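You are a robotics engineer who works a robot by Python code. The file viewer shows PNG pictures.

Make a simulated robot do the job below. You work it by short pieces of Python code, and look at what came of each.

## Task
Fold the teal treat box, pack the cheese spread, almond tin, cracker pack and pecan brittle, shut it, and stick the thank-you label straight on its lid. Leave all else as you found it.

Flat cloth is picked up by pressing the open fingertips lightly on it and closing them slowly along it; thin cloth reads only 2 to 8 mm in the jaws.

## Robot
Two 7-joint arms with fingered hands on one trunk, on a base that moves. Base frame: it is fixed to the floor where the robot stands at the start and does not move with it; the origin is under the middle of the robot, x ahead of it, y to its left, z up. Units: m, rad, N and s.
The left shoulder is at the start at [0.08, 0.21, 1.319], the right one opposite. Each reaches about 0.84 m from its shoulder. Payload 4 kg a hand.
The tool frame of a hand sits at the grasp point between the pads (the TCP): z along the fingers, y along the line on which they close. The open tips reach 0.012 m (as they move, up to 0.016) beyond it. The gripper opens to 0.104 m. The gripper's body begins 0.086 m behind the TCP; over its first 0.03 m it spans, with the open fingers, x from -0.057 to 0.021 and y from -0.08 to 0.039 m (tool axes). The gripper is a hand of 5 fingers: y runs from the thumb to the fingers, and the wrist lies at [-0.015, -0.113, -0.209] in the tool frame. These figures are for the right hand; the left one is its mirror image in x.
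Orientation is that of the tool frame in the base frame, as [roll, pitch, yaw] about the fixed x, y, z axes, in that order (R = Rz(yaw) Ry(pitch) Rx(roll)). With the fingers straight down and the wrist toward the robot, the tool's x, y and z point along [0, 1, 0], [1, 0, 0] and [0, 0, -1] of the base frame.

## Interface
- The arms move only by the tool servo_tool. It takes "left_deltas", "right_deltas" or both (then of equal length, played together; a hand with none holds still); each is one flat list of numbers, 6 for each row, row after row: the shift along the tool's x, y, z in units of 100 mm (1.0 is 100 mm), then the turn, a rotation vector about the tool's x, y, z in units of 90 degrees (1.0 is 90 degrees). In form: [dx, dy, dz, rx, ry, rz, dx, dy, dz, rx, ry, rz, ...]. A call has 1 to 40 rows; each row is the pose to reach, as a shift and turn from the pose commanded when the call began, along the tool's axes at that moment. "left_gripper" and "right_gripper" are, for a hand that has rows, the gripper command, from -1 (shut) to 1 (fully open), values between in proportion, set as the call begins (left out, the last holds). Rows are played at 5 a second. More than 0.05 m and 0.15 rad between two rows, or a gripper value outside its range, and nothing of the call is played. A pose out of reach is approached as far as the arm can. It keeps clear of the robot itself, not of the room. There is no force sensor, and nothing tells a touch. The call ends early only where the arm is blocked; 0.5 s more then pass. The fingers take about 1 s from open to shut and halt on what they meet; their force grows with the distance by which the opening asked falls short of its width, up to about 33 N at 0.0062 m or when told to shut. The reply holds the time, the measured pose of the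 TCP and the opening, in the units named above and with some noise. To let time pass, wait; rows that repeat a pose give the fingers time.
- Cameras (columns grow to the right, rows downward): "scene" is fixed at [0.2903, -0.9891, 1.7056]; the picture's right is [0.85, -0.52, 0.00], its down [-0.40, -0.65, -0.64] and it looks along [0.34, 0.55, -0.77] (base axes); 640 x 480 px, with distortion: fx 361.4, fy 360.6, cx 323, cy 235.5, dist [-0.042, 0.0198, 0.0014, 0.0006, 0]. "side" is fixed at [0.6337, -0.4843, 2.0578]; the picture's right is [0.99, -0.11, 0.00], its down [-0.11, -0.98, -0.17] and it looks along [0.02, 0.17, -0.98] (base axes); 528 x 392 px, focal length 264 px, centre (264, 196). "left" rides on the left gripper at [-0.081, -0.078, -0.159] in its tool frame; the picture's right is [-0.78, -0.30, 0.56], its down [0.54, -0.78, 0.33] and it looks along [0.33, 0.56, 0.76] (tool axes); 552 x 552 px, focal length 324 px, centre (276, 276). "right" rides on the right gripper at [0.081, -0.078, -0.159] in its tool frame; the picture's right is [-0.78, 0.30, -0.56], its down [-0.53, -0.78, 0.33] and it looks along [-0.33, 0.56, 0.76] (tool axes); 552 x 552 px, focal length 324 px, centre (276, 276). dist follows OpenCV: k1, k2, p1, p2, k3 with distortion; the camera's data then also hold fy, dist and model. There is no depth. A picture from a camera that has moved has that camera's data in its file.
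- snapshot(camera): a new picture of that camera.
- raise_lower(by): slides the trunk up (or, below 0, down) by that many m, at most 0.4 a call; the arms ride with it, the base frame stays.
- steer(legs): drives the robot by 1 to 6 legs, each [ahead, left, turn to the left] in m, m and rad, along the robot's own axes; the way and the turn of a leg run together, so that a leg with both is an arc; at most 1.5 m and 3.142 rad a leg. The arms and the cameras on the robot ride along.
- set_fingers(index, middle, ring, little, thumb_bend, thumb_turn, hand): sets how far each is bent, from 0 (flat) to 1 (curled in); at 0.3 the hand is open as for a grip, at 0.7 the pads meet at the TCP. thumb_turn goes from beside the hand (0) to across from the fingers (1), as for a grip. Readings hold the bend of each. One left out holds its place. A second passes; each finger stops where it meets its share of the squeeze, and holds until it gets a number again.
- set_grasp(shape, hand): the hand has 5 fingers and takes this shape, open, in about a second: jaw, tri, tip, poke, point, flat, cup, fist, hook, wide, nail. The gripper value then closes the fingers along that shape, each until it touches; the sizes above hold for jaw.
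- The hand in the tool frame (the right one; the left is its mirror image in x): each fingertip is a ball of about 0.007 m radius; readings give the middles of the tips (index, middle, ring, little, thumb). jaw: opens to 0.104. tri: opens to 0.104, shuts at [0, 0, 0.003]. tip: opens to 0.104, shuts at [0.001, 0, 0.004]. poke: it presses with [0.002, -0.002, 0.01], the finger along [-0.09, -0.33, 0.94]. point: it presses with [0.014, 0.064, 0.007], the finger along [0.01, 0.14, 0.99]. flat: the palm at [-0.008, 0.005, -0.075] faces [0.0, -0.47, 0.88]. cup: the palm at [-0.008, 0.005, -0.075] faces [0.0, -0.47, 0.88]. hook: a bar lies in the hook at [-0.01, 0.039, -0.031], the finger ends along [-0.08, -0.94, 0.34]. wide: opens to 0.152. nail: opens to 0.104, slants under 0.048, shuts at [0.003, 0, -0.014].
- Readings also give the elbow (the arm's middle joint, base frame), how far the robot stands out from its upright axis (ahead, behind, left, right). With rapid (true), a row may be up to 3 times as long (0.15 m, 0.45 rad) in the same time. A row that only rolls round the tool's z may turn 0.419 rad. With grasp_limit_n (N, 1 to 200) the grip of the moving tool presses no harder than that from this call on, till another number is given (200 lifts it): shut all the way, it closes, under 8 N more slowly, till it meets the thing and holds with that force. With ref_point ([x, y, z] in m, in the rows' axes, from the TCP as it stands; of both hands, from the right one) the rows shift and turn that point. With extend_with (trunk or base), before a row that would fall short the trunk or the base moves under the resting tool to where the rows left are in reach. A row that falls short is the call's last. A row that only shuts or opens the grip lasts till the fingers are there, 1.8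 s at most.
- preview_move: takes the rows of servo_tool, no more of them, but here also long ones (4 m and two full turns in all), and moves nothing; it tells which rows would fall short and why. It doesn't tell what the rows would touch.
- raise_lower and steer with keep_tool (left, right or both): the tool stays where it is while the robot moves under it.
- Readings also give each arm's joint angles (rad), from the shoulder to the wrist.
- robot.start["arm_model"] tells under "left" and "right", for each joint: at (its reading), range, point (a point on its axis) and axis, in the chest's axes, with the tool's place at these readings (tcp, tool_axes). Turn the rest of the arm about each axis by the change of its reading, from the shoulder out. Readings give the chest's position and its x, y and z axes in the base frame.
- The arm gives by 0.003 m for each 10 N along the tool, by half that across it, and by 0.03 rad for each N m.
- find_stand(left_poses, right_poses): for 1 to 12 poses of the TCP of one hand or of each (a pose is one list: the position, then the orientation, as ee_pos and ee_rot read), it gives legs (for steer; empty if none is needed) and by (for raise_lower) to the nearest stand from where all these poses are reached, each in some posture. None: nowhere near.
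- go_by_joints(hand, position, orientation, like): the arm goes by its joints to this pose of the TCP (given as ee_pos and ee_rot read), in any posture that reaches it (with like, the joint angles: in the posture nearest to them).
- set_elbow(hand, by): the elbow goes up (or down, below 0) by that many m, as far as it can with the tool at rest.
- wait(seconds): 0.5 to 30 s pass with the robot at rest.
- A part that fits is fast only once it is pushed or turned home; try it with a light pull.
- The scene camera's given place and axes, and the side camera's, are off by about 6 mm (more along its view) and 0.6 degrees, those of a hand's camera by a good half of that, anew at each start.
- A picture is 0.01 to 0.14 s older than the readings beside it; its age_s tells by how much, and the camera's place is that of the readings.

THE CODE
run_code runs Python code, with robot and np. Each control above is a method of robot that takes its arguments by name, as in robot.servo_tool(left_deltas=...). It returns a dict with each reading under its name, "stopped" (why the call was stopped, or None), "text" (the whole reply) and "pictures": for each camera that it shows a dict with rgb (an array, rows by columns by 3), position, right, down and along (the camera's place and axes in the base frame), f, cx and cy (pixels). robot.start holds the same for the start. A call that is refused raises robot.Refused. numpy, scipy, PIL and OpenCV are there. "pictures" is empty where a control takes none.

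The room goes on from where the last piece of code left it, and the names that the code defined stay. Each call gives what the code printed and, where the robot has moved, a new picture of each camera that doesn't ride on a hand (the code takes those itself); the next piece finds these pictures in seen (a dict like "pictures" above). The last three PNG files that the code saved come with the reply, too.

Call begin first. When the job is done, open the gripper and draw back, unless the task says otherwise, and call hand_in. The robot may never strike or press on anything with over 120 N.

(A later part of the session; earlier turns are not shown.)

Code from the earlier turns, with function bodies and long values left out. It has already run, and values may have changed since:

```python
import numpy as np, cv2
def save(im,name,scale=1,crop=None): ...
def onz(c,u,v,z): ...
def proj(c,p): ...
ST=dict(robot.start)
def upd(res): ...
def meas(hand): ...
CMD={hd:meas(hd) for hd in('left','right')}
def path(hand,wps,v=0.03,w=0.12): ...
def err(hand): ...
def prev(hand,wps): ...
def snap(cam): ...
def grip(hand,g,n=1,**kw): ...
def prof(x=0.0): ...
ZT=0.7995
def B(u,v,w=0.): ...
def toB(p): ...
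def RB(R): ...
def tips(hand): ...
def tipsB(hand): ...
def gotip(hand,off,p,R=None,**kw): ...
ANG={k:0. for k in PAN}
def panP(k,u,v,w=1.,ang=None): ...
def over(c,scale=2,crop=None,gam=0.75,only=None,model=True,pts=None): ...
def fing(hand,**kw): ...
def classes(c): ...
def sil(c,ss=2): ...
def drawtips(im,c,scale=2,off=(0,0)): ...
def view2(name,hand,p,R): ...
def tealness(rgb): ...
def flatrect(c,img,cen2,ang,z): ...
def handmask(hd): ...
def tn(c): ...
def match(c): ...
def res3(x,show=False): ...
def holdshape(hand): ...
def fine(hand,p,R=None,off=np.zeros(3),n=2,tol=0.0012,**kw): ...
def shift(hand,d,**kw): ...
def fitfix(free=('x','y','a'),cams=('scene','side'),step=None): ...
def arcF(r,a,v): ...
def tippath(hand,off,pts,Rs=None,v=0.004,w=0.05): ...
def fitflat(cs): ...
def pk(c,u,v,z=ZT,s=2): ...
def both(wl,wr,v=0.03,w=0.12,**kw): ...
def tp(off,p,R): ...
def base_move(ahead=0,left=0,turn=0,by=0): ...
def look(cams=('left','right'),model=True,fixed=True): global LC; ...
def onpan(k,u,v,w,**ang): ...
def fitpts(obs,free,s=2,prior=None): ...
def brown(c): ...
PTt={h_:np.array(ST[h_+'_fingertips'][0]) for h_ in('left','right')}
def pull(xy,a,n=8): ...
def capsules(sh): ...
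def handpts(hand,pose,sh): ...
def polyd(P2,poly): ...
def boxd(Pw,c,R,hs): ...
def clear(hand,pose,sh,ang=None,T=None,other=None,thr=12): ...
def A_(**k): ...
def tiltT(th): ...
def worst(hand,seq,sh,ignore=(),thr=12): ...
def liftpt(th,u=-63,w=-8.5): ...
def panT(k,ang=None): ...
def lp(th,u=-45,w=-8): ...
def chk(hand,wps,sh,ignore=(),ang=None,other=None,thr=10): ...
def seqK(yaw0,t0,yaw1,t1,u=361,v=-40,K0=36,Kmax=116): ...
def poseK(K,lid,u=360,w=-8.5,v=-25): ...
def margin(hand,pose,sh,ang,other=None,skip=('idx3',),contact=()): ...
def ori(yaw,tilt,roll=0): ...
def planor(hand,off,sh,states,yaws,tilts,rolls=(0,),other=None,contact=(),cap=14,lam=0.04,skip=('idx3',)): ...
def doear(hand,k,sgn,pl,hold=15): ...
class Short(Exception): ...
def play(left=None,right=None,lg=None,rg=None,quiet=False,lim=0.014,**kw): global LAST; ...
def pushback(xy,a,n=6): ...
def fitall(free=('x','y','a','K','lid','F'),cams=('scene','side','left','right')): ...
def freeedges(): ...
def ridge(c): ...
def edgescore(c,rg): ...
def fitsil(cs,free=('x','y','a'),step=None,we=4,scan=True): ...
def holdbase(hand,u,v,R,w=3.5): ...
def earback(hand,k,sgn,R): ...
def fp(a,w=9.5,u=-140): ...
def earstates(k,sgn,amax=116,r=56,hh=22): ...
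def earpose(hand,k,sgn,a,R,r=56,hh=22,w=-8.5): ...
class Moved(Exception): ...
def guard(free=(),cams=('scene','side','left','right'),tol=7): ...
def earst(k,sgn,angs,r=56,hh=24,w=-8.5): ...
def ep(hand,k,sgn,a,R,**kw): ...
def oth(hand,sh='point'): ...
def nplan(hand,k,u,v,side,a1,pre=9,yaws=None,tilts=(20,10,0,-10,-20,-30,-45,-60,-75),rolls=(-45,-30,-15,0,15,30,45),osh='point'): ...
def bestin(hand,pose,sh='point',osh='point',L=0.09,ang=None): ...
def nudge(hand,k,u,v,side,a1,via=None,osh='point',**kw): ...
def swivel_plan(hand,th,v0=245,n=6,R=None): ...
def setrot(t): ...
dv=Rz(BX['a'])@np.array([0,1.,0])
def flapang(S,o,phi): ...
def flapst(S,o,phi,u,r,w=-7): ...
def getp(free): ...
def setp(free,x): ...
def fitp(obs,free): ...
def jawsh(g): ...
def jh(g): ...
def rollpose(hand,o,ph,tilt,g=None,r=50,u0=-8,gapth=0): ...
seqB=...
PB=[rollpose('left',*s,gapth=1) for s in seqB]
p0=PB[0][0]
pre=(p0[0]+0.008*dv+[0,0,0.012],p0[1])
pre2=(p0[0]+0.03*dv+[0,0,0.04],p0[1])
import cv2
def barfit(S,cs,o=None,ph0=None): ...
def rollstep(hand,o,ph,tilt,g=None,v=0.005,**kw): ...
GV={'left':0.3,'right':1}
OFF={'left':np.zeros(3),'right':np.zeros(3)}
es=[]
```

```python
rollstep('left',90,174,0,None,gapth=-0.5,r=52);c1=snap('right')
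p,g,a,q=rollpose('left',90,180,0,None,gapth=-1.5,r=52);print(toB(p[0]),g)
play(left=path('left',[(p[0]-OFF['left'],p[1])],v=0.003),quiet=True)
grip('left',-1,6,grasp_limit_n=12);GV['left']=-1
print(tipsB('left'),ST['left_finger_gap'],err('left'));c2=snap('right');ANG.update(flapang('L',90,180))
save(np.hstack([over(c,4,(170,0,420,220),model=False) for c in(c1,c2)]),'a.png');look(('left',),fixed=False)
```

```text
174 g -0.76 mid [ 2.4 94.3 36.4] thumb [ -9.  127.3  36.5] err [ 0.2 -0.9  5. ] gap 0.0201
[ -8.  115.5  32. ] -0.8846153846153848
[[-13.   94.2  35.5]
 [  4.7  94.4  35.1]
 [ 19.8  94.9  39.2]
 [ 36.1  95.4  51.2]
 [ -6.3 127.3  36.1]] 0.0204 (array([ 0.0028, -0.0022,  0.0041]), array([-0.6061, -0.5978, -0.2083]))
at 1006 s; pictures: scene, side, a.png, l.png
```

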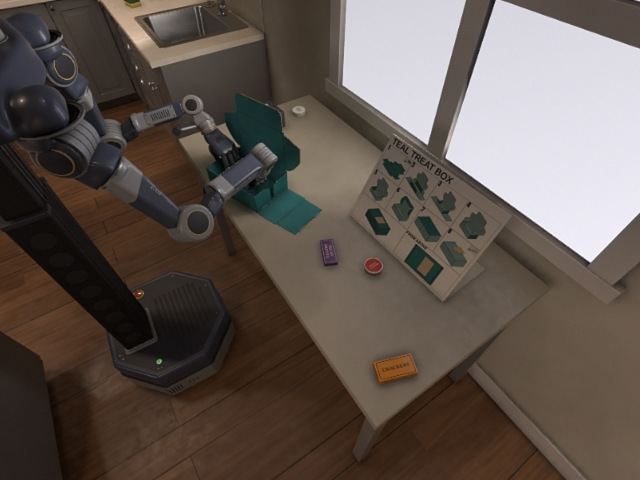

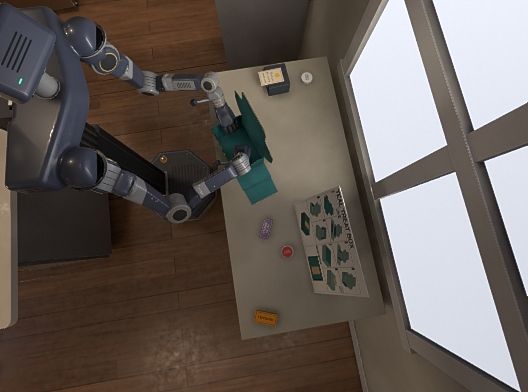

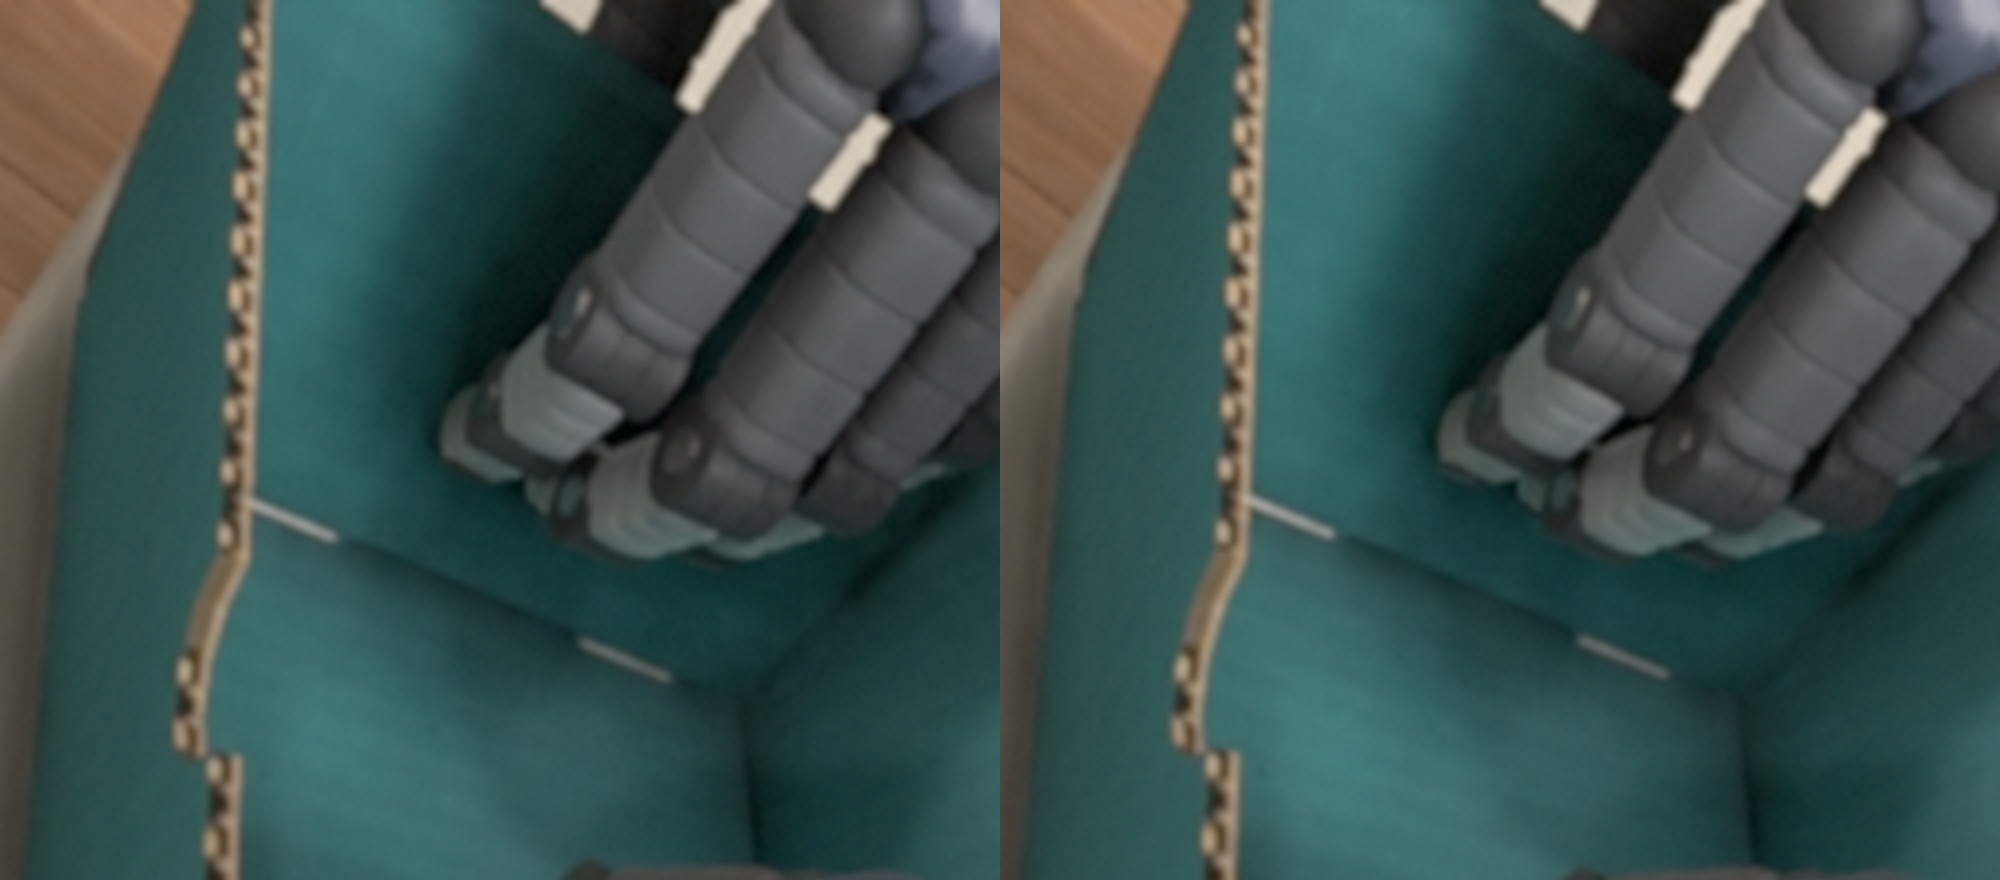

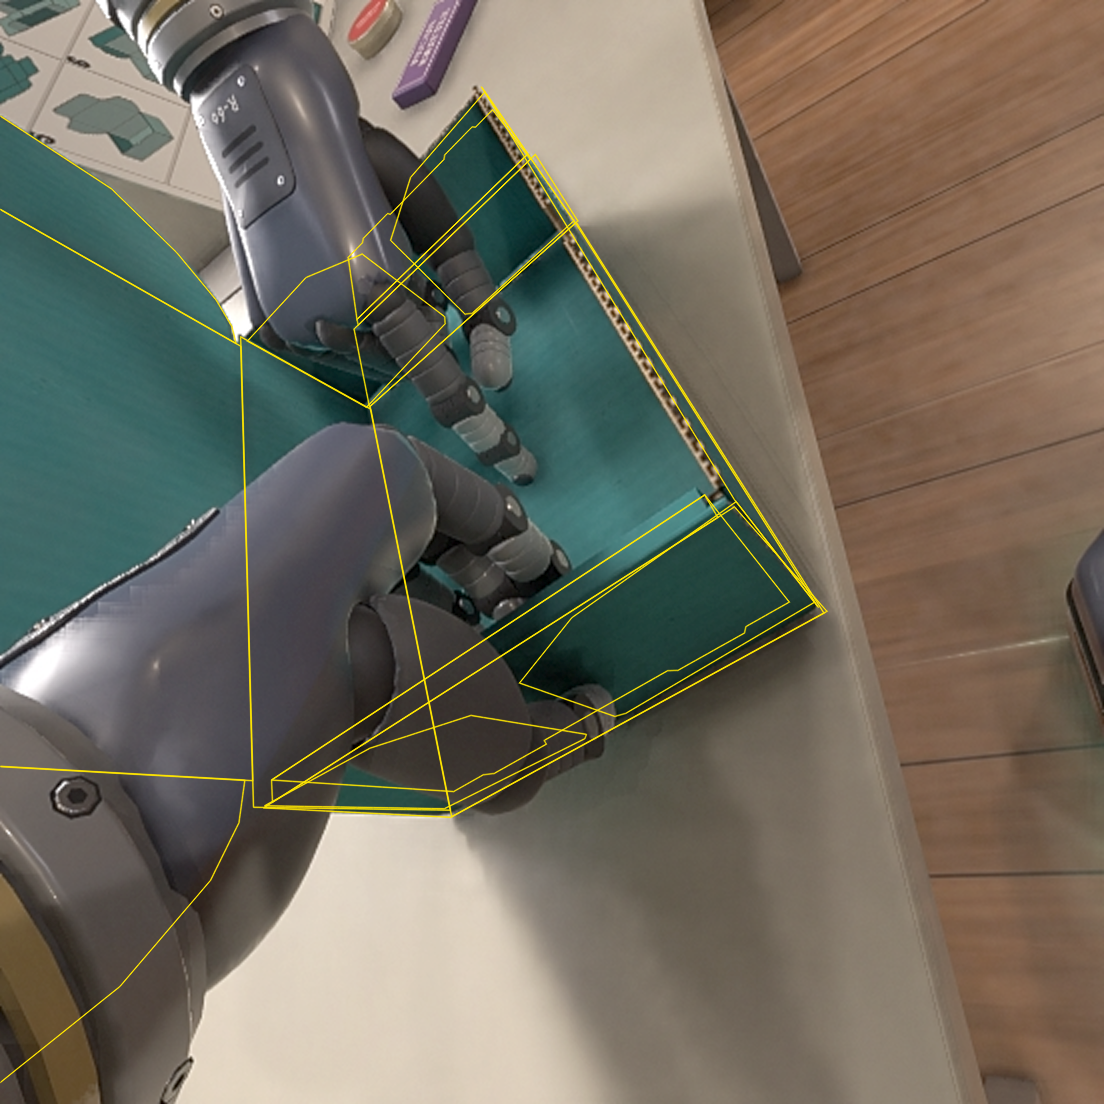

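```python
def tabs(c,pts): return np.round([toB(onz(c,u,v,ZT+0.004)) for u,v in pts],1)
print(tabs(c2,[(170+250/4,497/4),(170+333/4,537/4),(170+580/4,638/4),(170+668/4,676/4)]))
p=meas('left')[0];play(left=path('left',[(p+[0,0,0.002],CMD['left'][1])],v=0.003));c1=snap('right');print(tipsB('left'),ST['left_finger_gap'])
grip('left',-1,6,grasp_limit_n=30);print(tipsB('left'),ST['left_finger_gap'],err('left'));c2=snap('right')
save(np.hstack([over(c,4,(170,0,420,220),model=False) for c in(c1,c2)]),'a.png')
```

```text
[[-43.2  90.3   4. ]
 [-26.8  89.3   4. ]
 [ 30.1  90.2   4. ]
 [ 53.9  90.    4. ]]
left [0.519  0.0872 0.8399] err mm [ 0.9  0.1 -0.5] deg [-0.4 -0.1 -0.1] gap 0.0198
[[-12.1  94.   36.9]
 [  4.   93.8  36.6]
 [ 20.7  94.7  40.4]
 [ 37.   95.1  52.3]
 [ -7.2 127.3  37.5]] 0.0198
[[-12.5 100.3  36.6]
 [  4.8  99.1  36.4]
 [ 21.1  98.8  40.4]
 [ 37.2 100.   51.4]
 [ -7.9 125.9  37.1]] 0.0168 (array([-0.0002,  0.0023, -0.0016]), array([-0.0648, -0.086 , -0.0341]))
at 1009 s; pictures: scene, side, a.png
```

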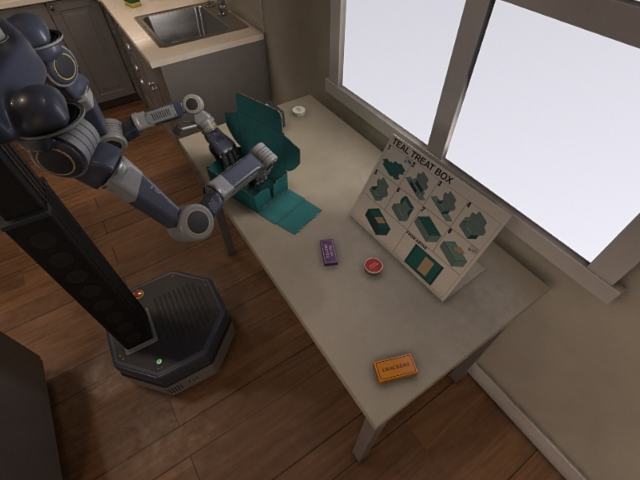

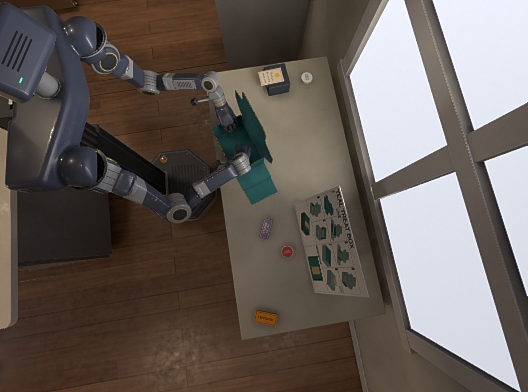

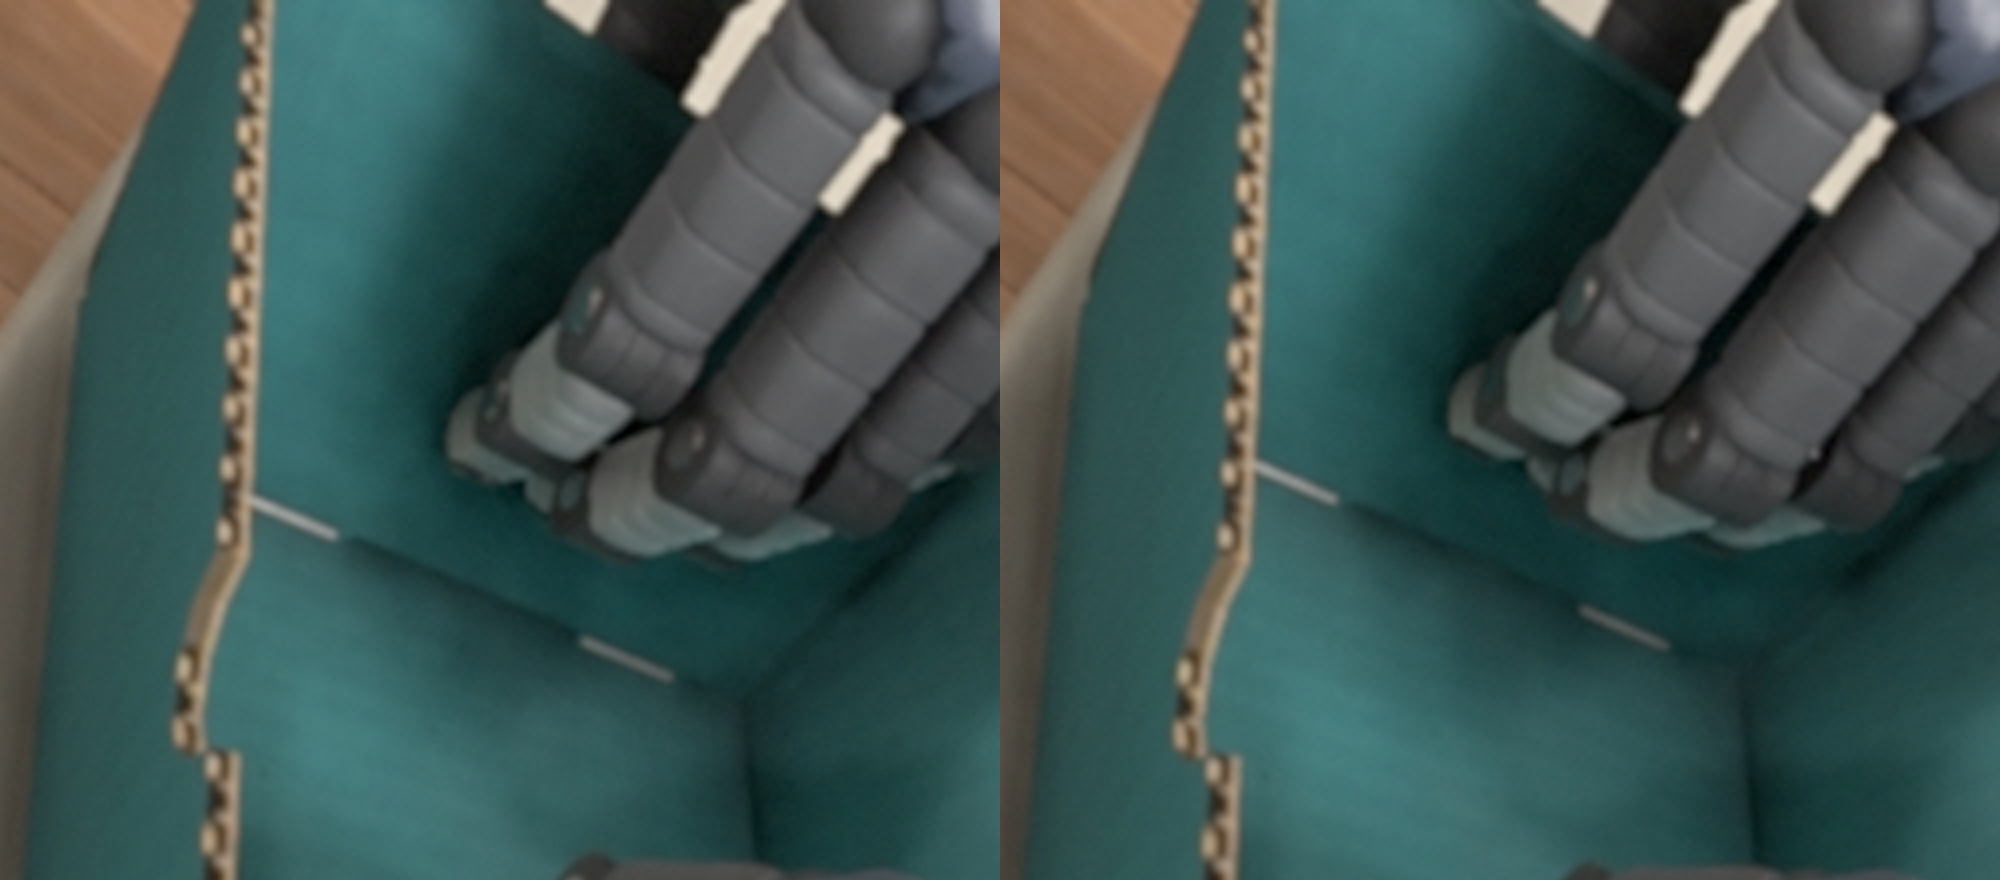

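```python
for i in range(4):
    upd(robot.wait(seconds=0.7));T=tipsB('left');print(T[1],T[4],ST['left_finger_gap'],np.round(err('left')[0]*1000,1),ST['left_bend'])
c2=snap('right');save(over(c2,4,(170,0,420,220),model=False),'a.png');c=snap('left');save(over(c,4,(250,180,450,380),model=False),'l.png')
```

```text
[  6.  100.8  37.1] [ -5.5 127.   38. ] 0.0158 [ 0.8  3.7 -2.1] [0.67, 0.66, 0.66, 0.66, 0.65, 1.0]
[  7.6 102.9  33.8] [ -3.4 121.7  36.1] 0.014 [ 2.1  4.  -4.8] [0.69, 0.68, 0.67, 0.67, 0.66, 1.0]
[  6.  103.2  35.4] [ -5.3 122.1  36.6] 0.0118 [ 1.1  3.2 -3.3] [0.7, 0.68, 0.68, 0.68, 0.66, 1.0]
[  6.  103.2  35.4] [ -5.3 122.1  36.6] 0.0118 [ 1.1  3.2 -3.3] [0.7, 0.68, 0.68, 0.68, 0.66, 1.0]
at 1012 s; pictures: scene, side, a.png, l.png
```

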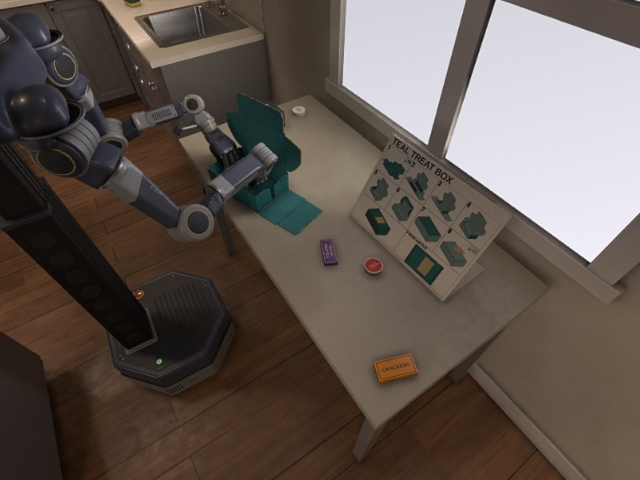

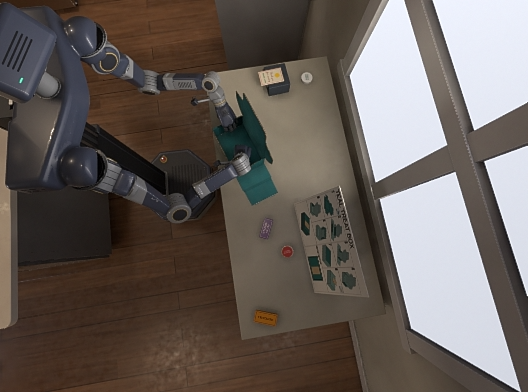

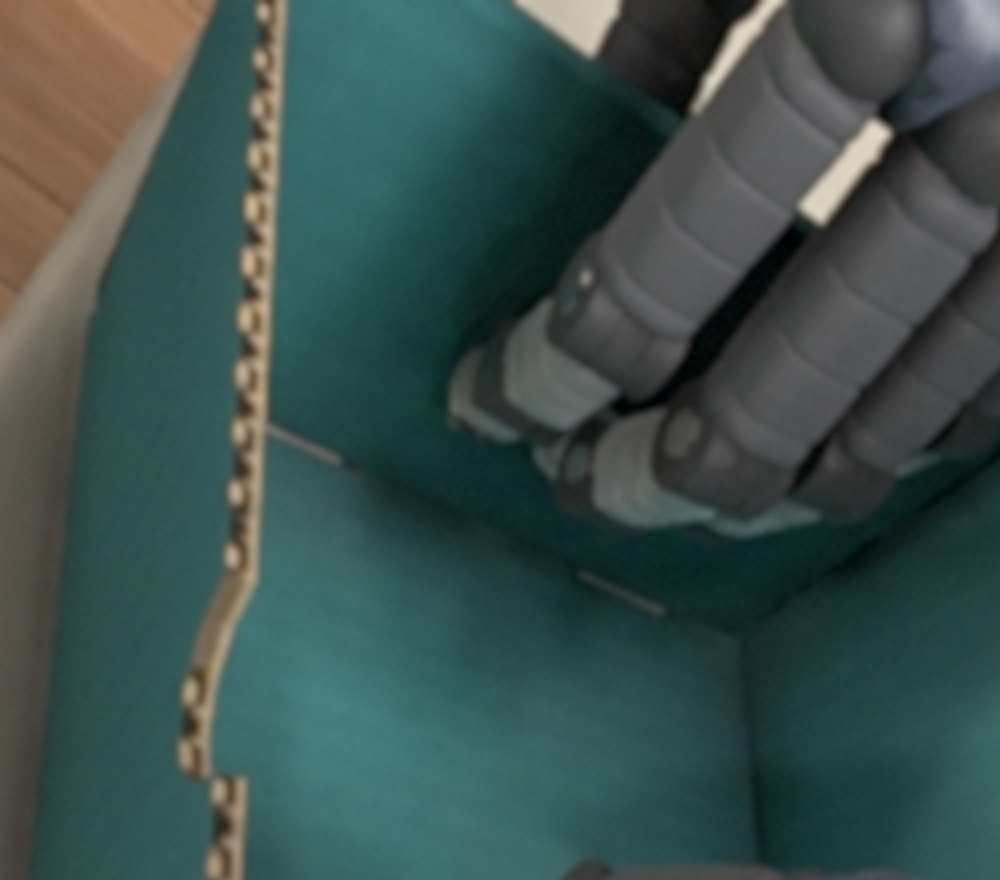

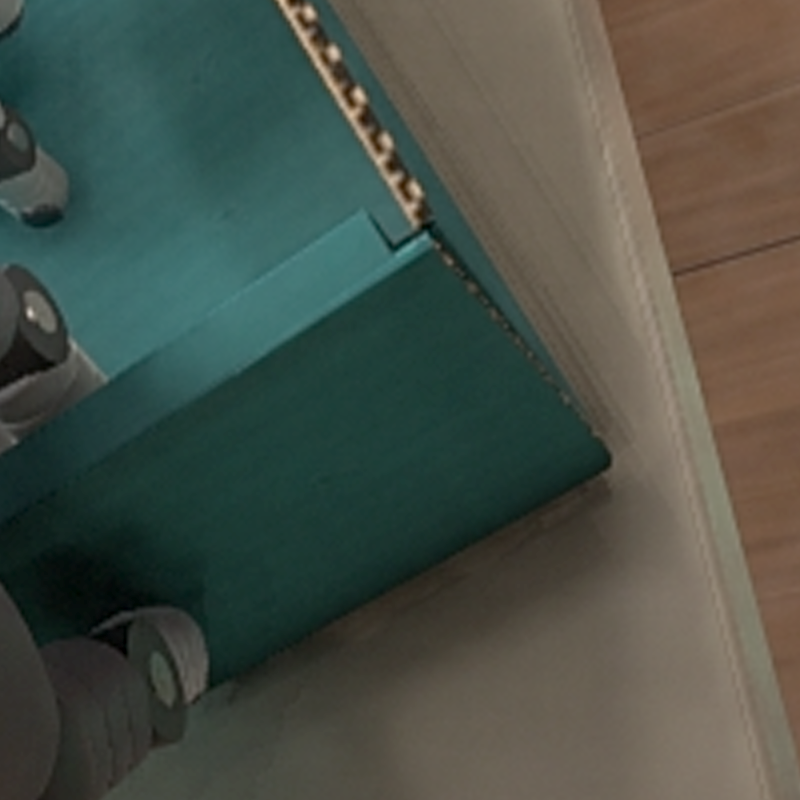

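```python
p=meas('left')[0];play(left=path('left',[(p+[0,0,-0.002],CMD['left'][1])],v=0.003));upd(robot.wait(seconds=1))
T=tipsB('left');print(T[1],T[4],ST['left_finger_gap'],np.round(err('left')[0]*1000,1),ST['left_bend'])
guard(('K','lid','F'));c2=snap('right');save(np.hstack([over(c2,5,(200,60,400,220),model=m) for m in(False,True)]),'a.png');look(('left',),fixed=False)
```

```text
left [0.5191 0.0908 0.837 ] err mm [-0.1  0.5  1.9] deg [-0.2 -0.2 -0.3] gap 0.0119
[  7.5 103.8  36.1] [ -4.5 121.4  36.3] 0.0116 [-0.2  0.5  2.1] [0.7, 0.68, 0.68, 0.68, 0.67, 1.0]
fit {'x': 567.6, 'y': -17.3, 'a': 20.5, 'K': 87.3, 'lid': -0.6, 'F': 88.5}
at 1015 s; pictures: scene, side, a.png, l.png
```

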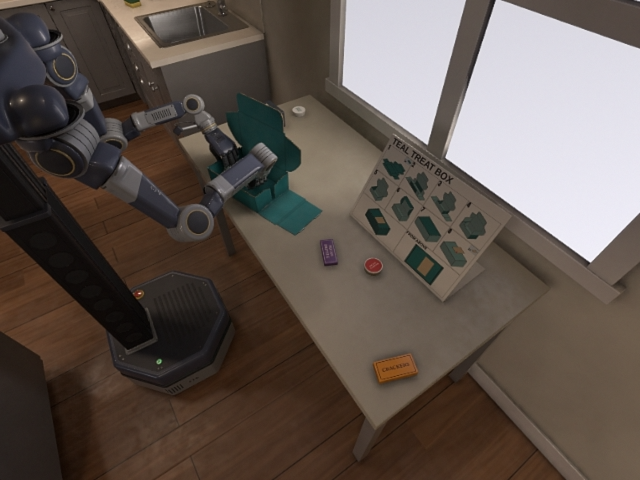

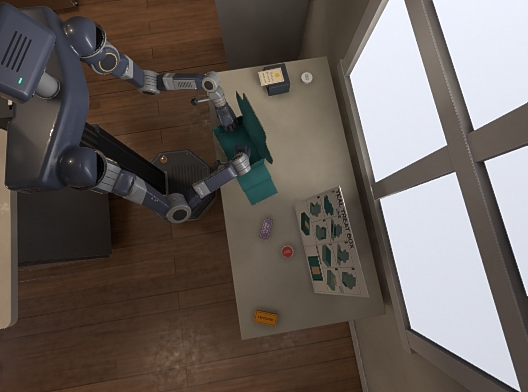

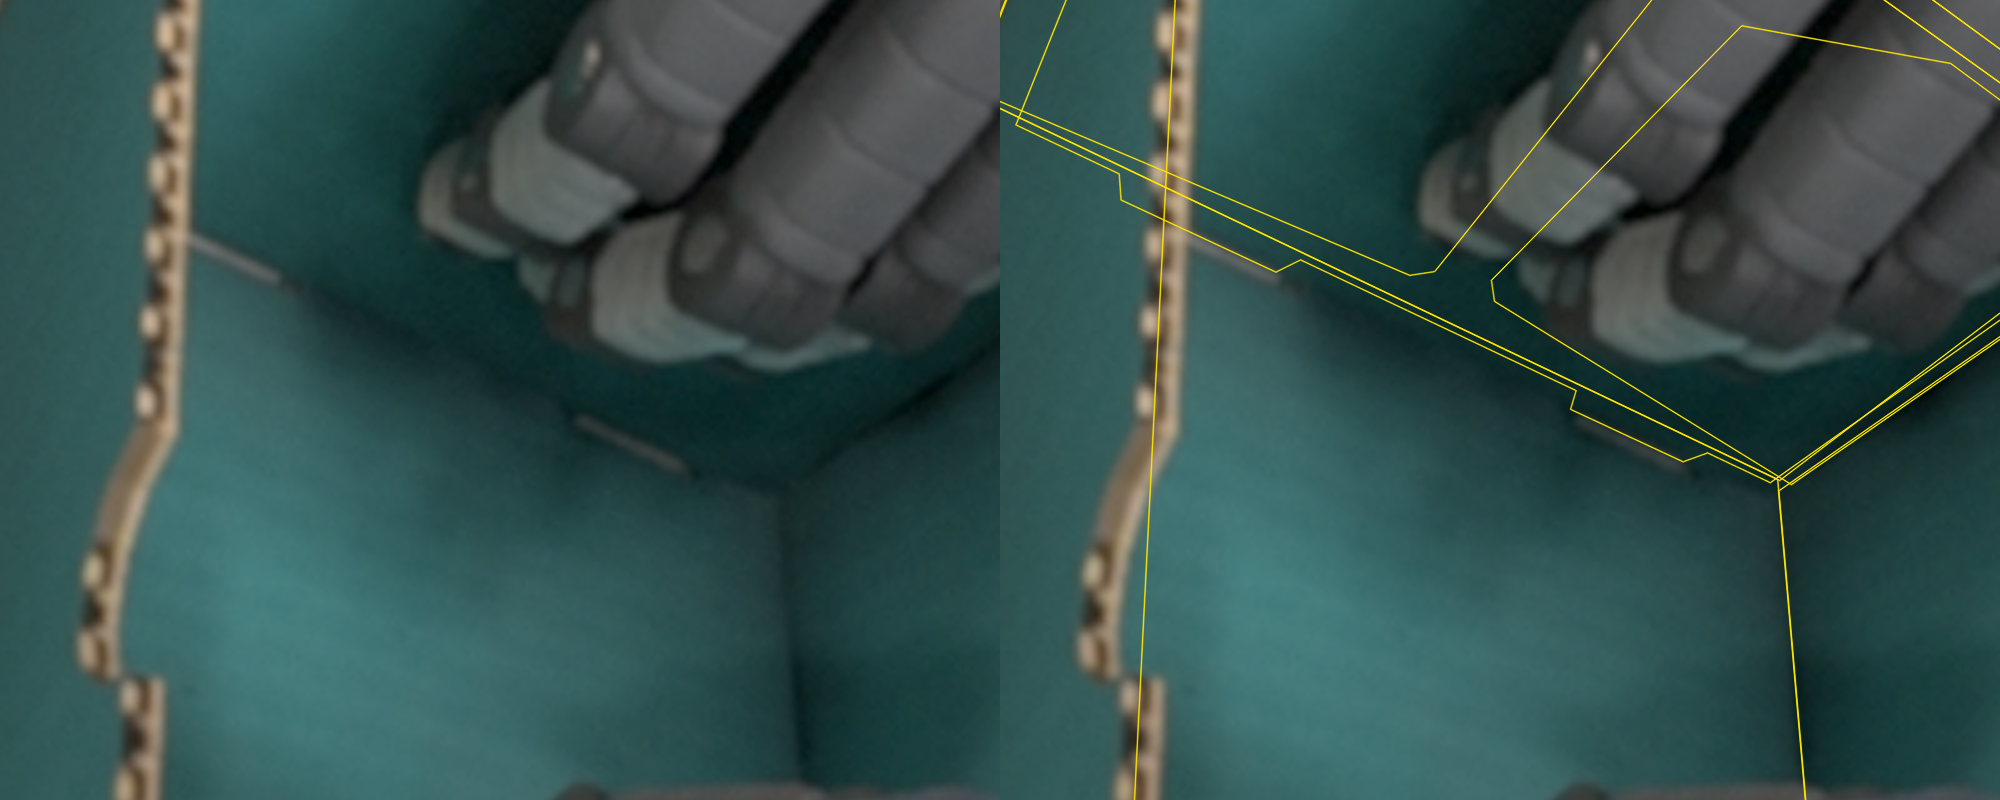

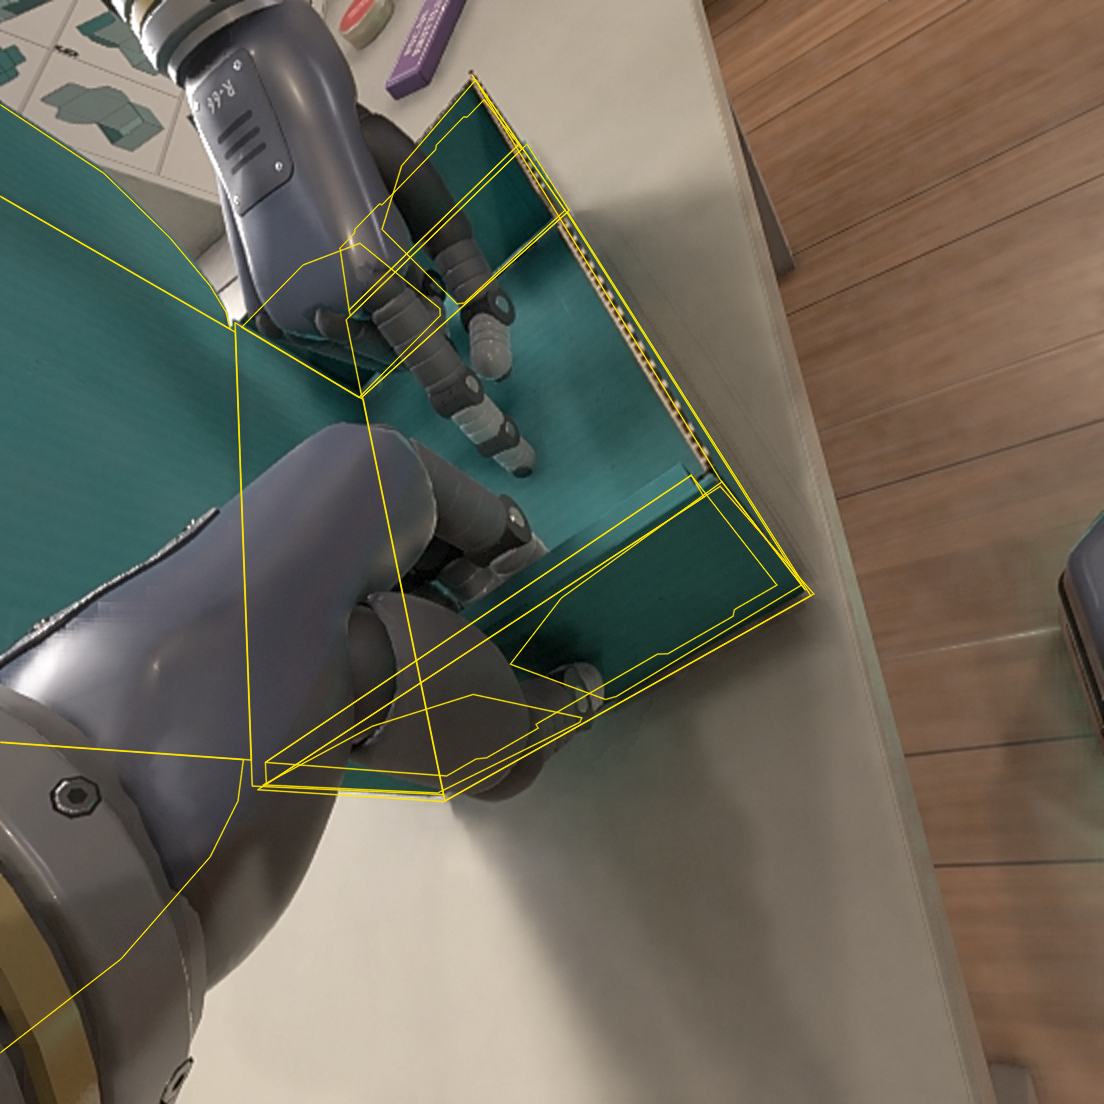

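```python
upd(robot.wait(seconds=6));c1=snap('right')
grip('left',-0.55,3);grip('left',-0.2,3);GV['left']=-0.2;upd(robot.wait(seconds=1));print(tipsB('left'),ST['left_finger_gap']);c2=snap('right')
save(np.hstack([over(c,5,(200,60,400,220),model=False) for c in(c1,c2)]),'a.png');guard(('K','lid','F'));look(('left',),fixed=False)
```

```text
[[-11.6  90.3  30.7]
 [  5.   90.2  29.9]
 [ 22.6  90.2  34.5]
 [ 35.9  87.5  46.7]
 [ -5.8 147.6  31.5]] 0.0421
fit {'x': 567.9, 'y': -18.4, 'a': 20.3, 'K': 85.9, 'lid': 0.6, 'F': 88.4}
at 1024 s; pictures: scene, side, a.png, l.png
```

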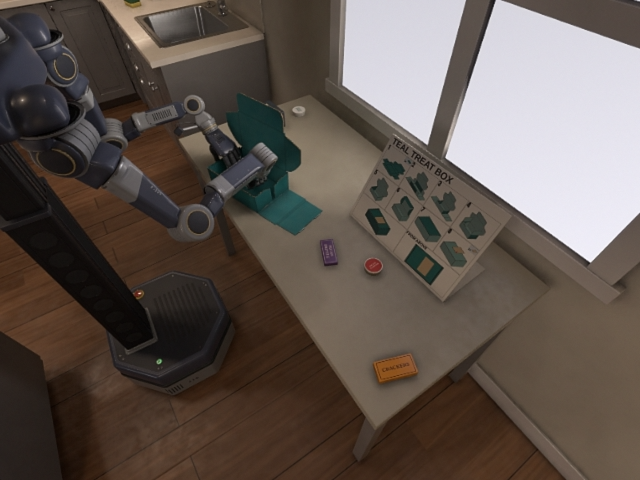

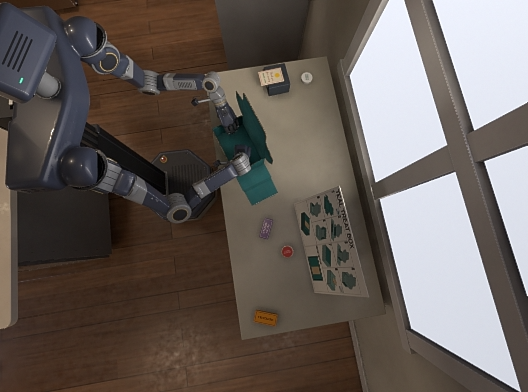

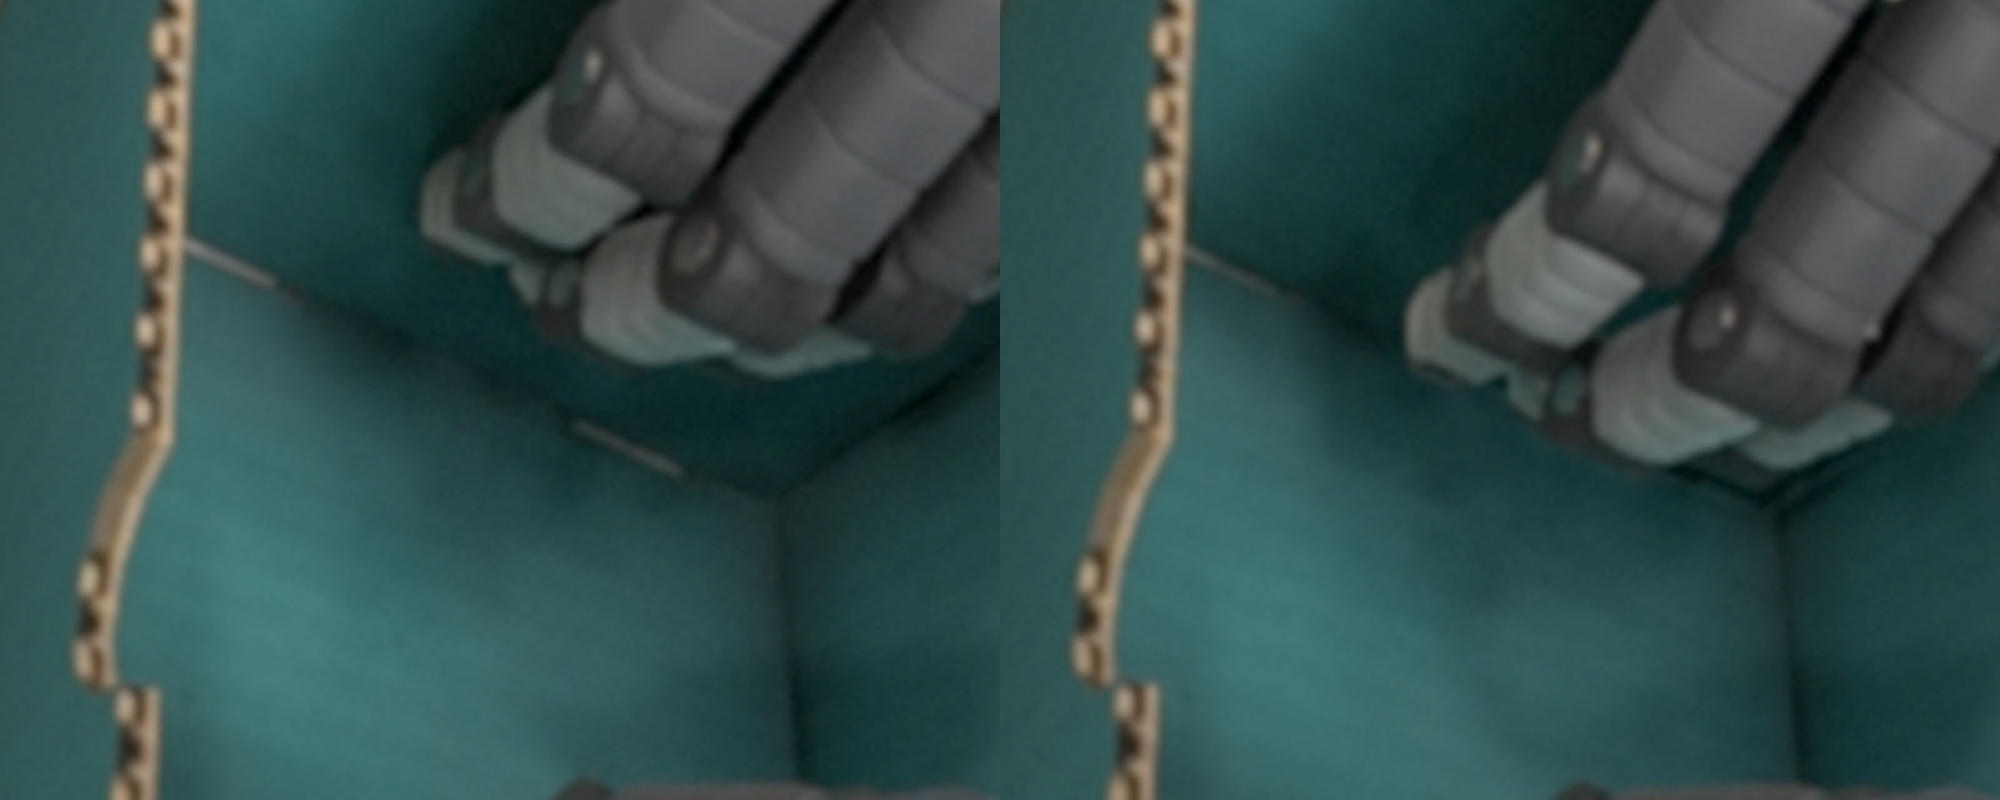

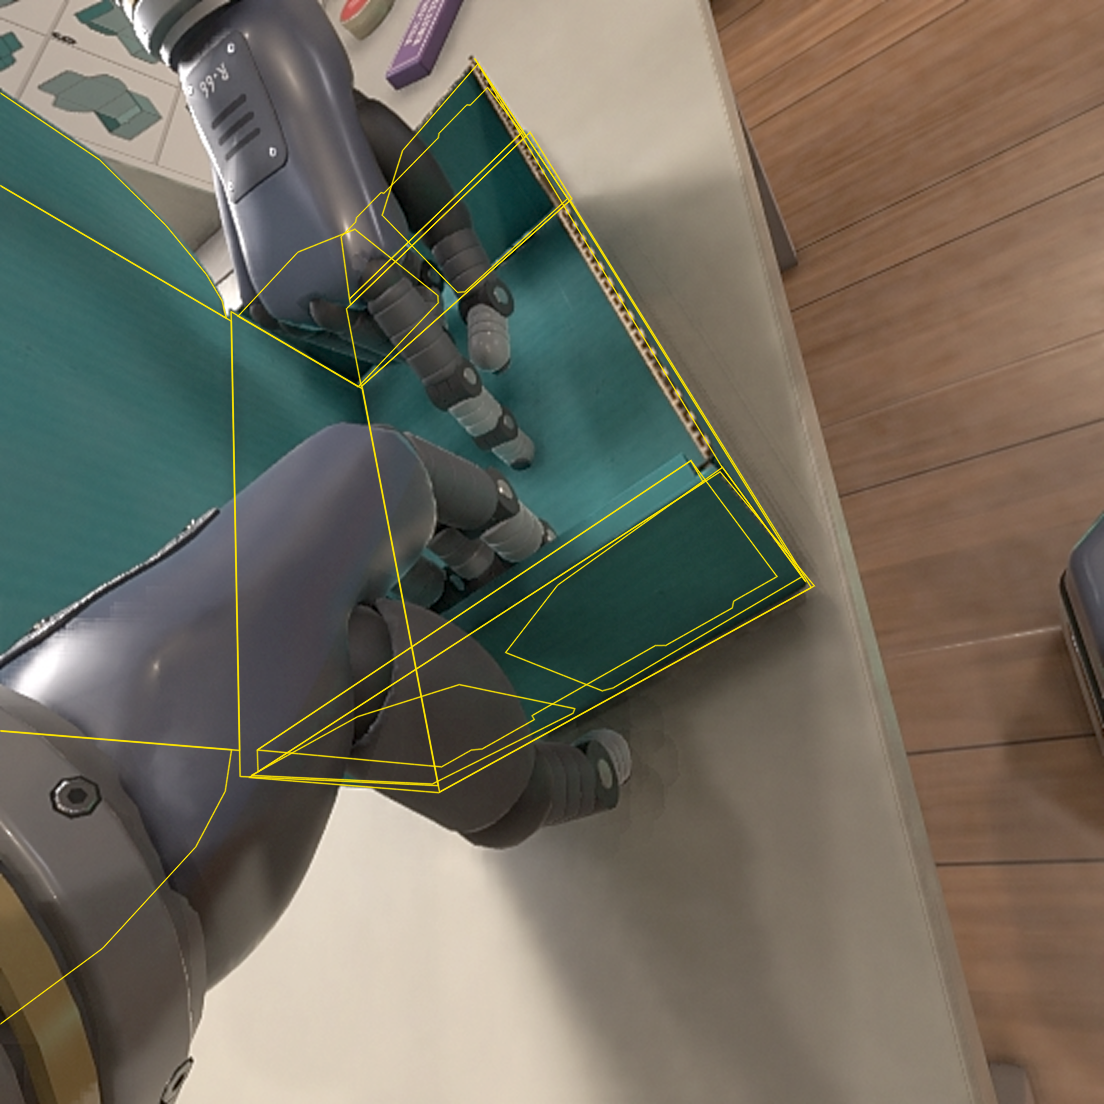

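```python
play(left=path('left',[(CMD['left'][0]+[0,0,0.085],None)],v=0.015),quiet=True)
gotip('right',PTt['right'],B(-4,5,20),v=0.008)
R=ori(75,-12);wr=[tp(PTt['right'],B(-5,15,70),CMD['right'][1]),tp(PTt['right'],B(-10,45,75),R)]
chk('right',wr,'point',other=('left',CMD['left'],jawsh(-0.2)));play(right=path('right',wr,v=0.015),quiet=True)
guard(('K','lid','F'));c=snap('right');save(over(c,2,model=False),'r.png')
q=proj(c,B(0,114,3))[0].astype(int);save(np.hstack([over(c,5,(q[0]-100,q[1]-80,q[0]+100,q[1]+80),model=m) for m in(False,True)]),'a.png')
```

```text
right [ 0.5722 -0.0805  0.8266] err mm [-0.6 -2.4  1. ] deg [-0.  -0.2  0. ] gap 0.0
chk right {}
fit {'x': 569.4, 'y': -22.3, 'a': 20.4, 'K': 84.4, 'lid': 3.6, 'F': 88.3}
at 1030 s; pictures: scene, side, r.png, a.png
```

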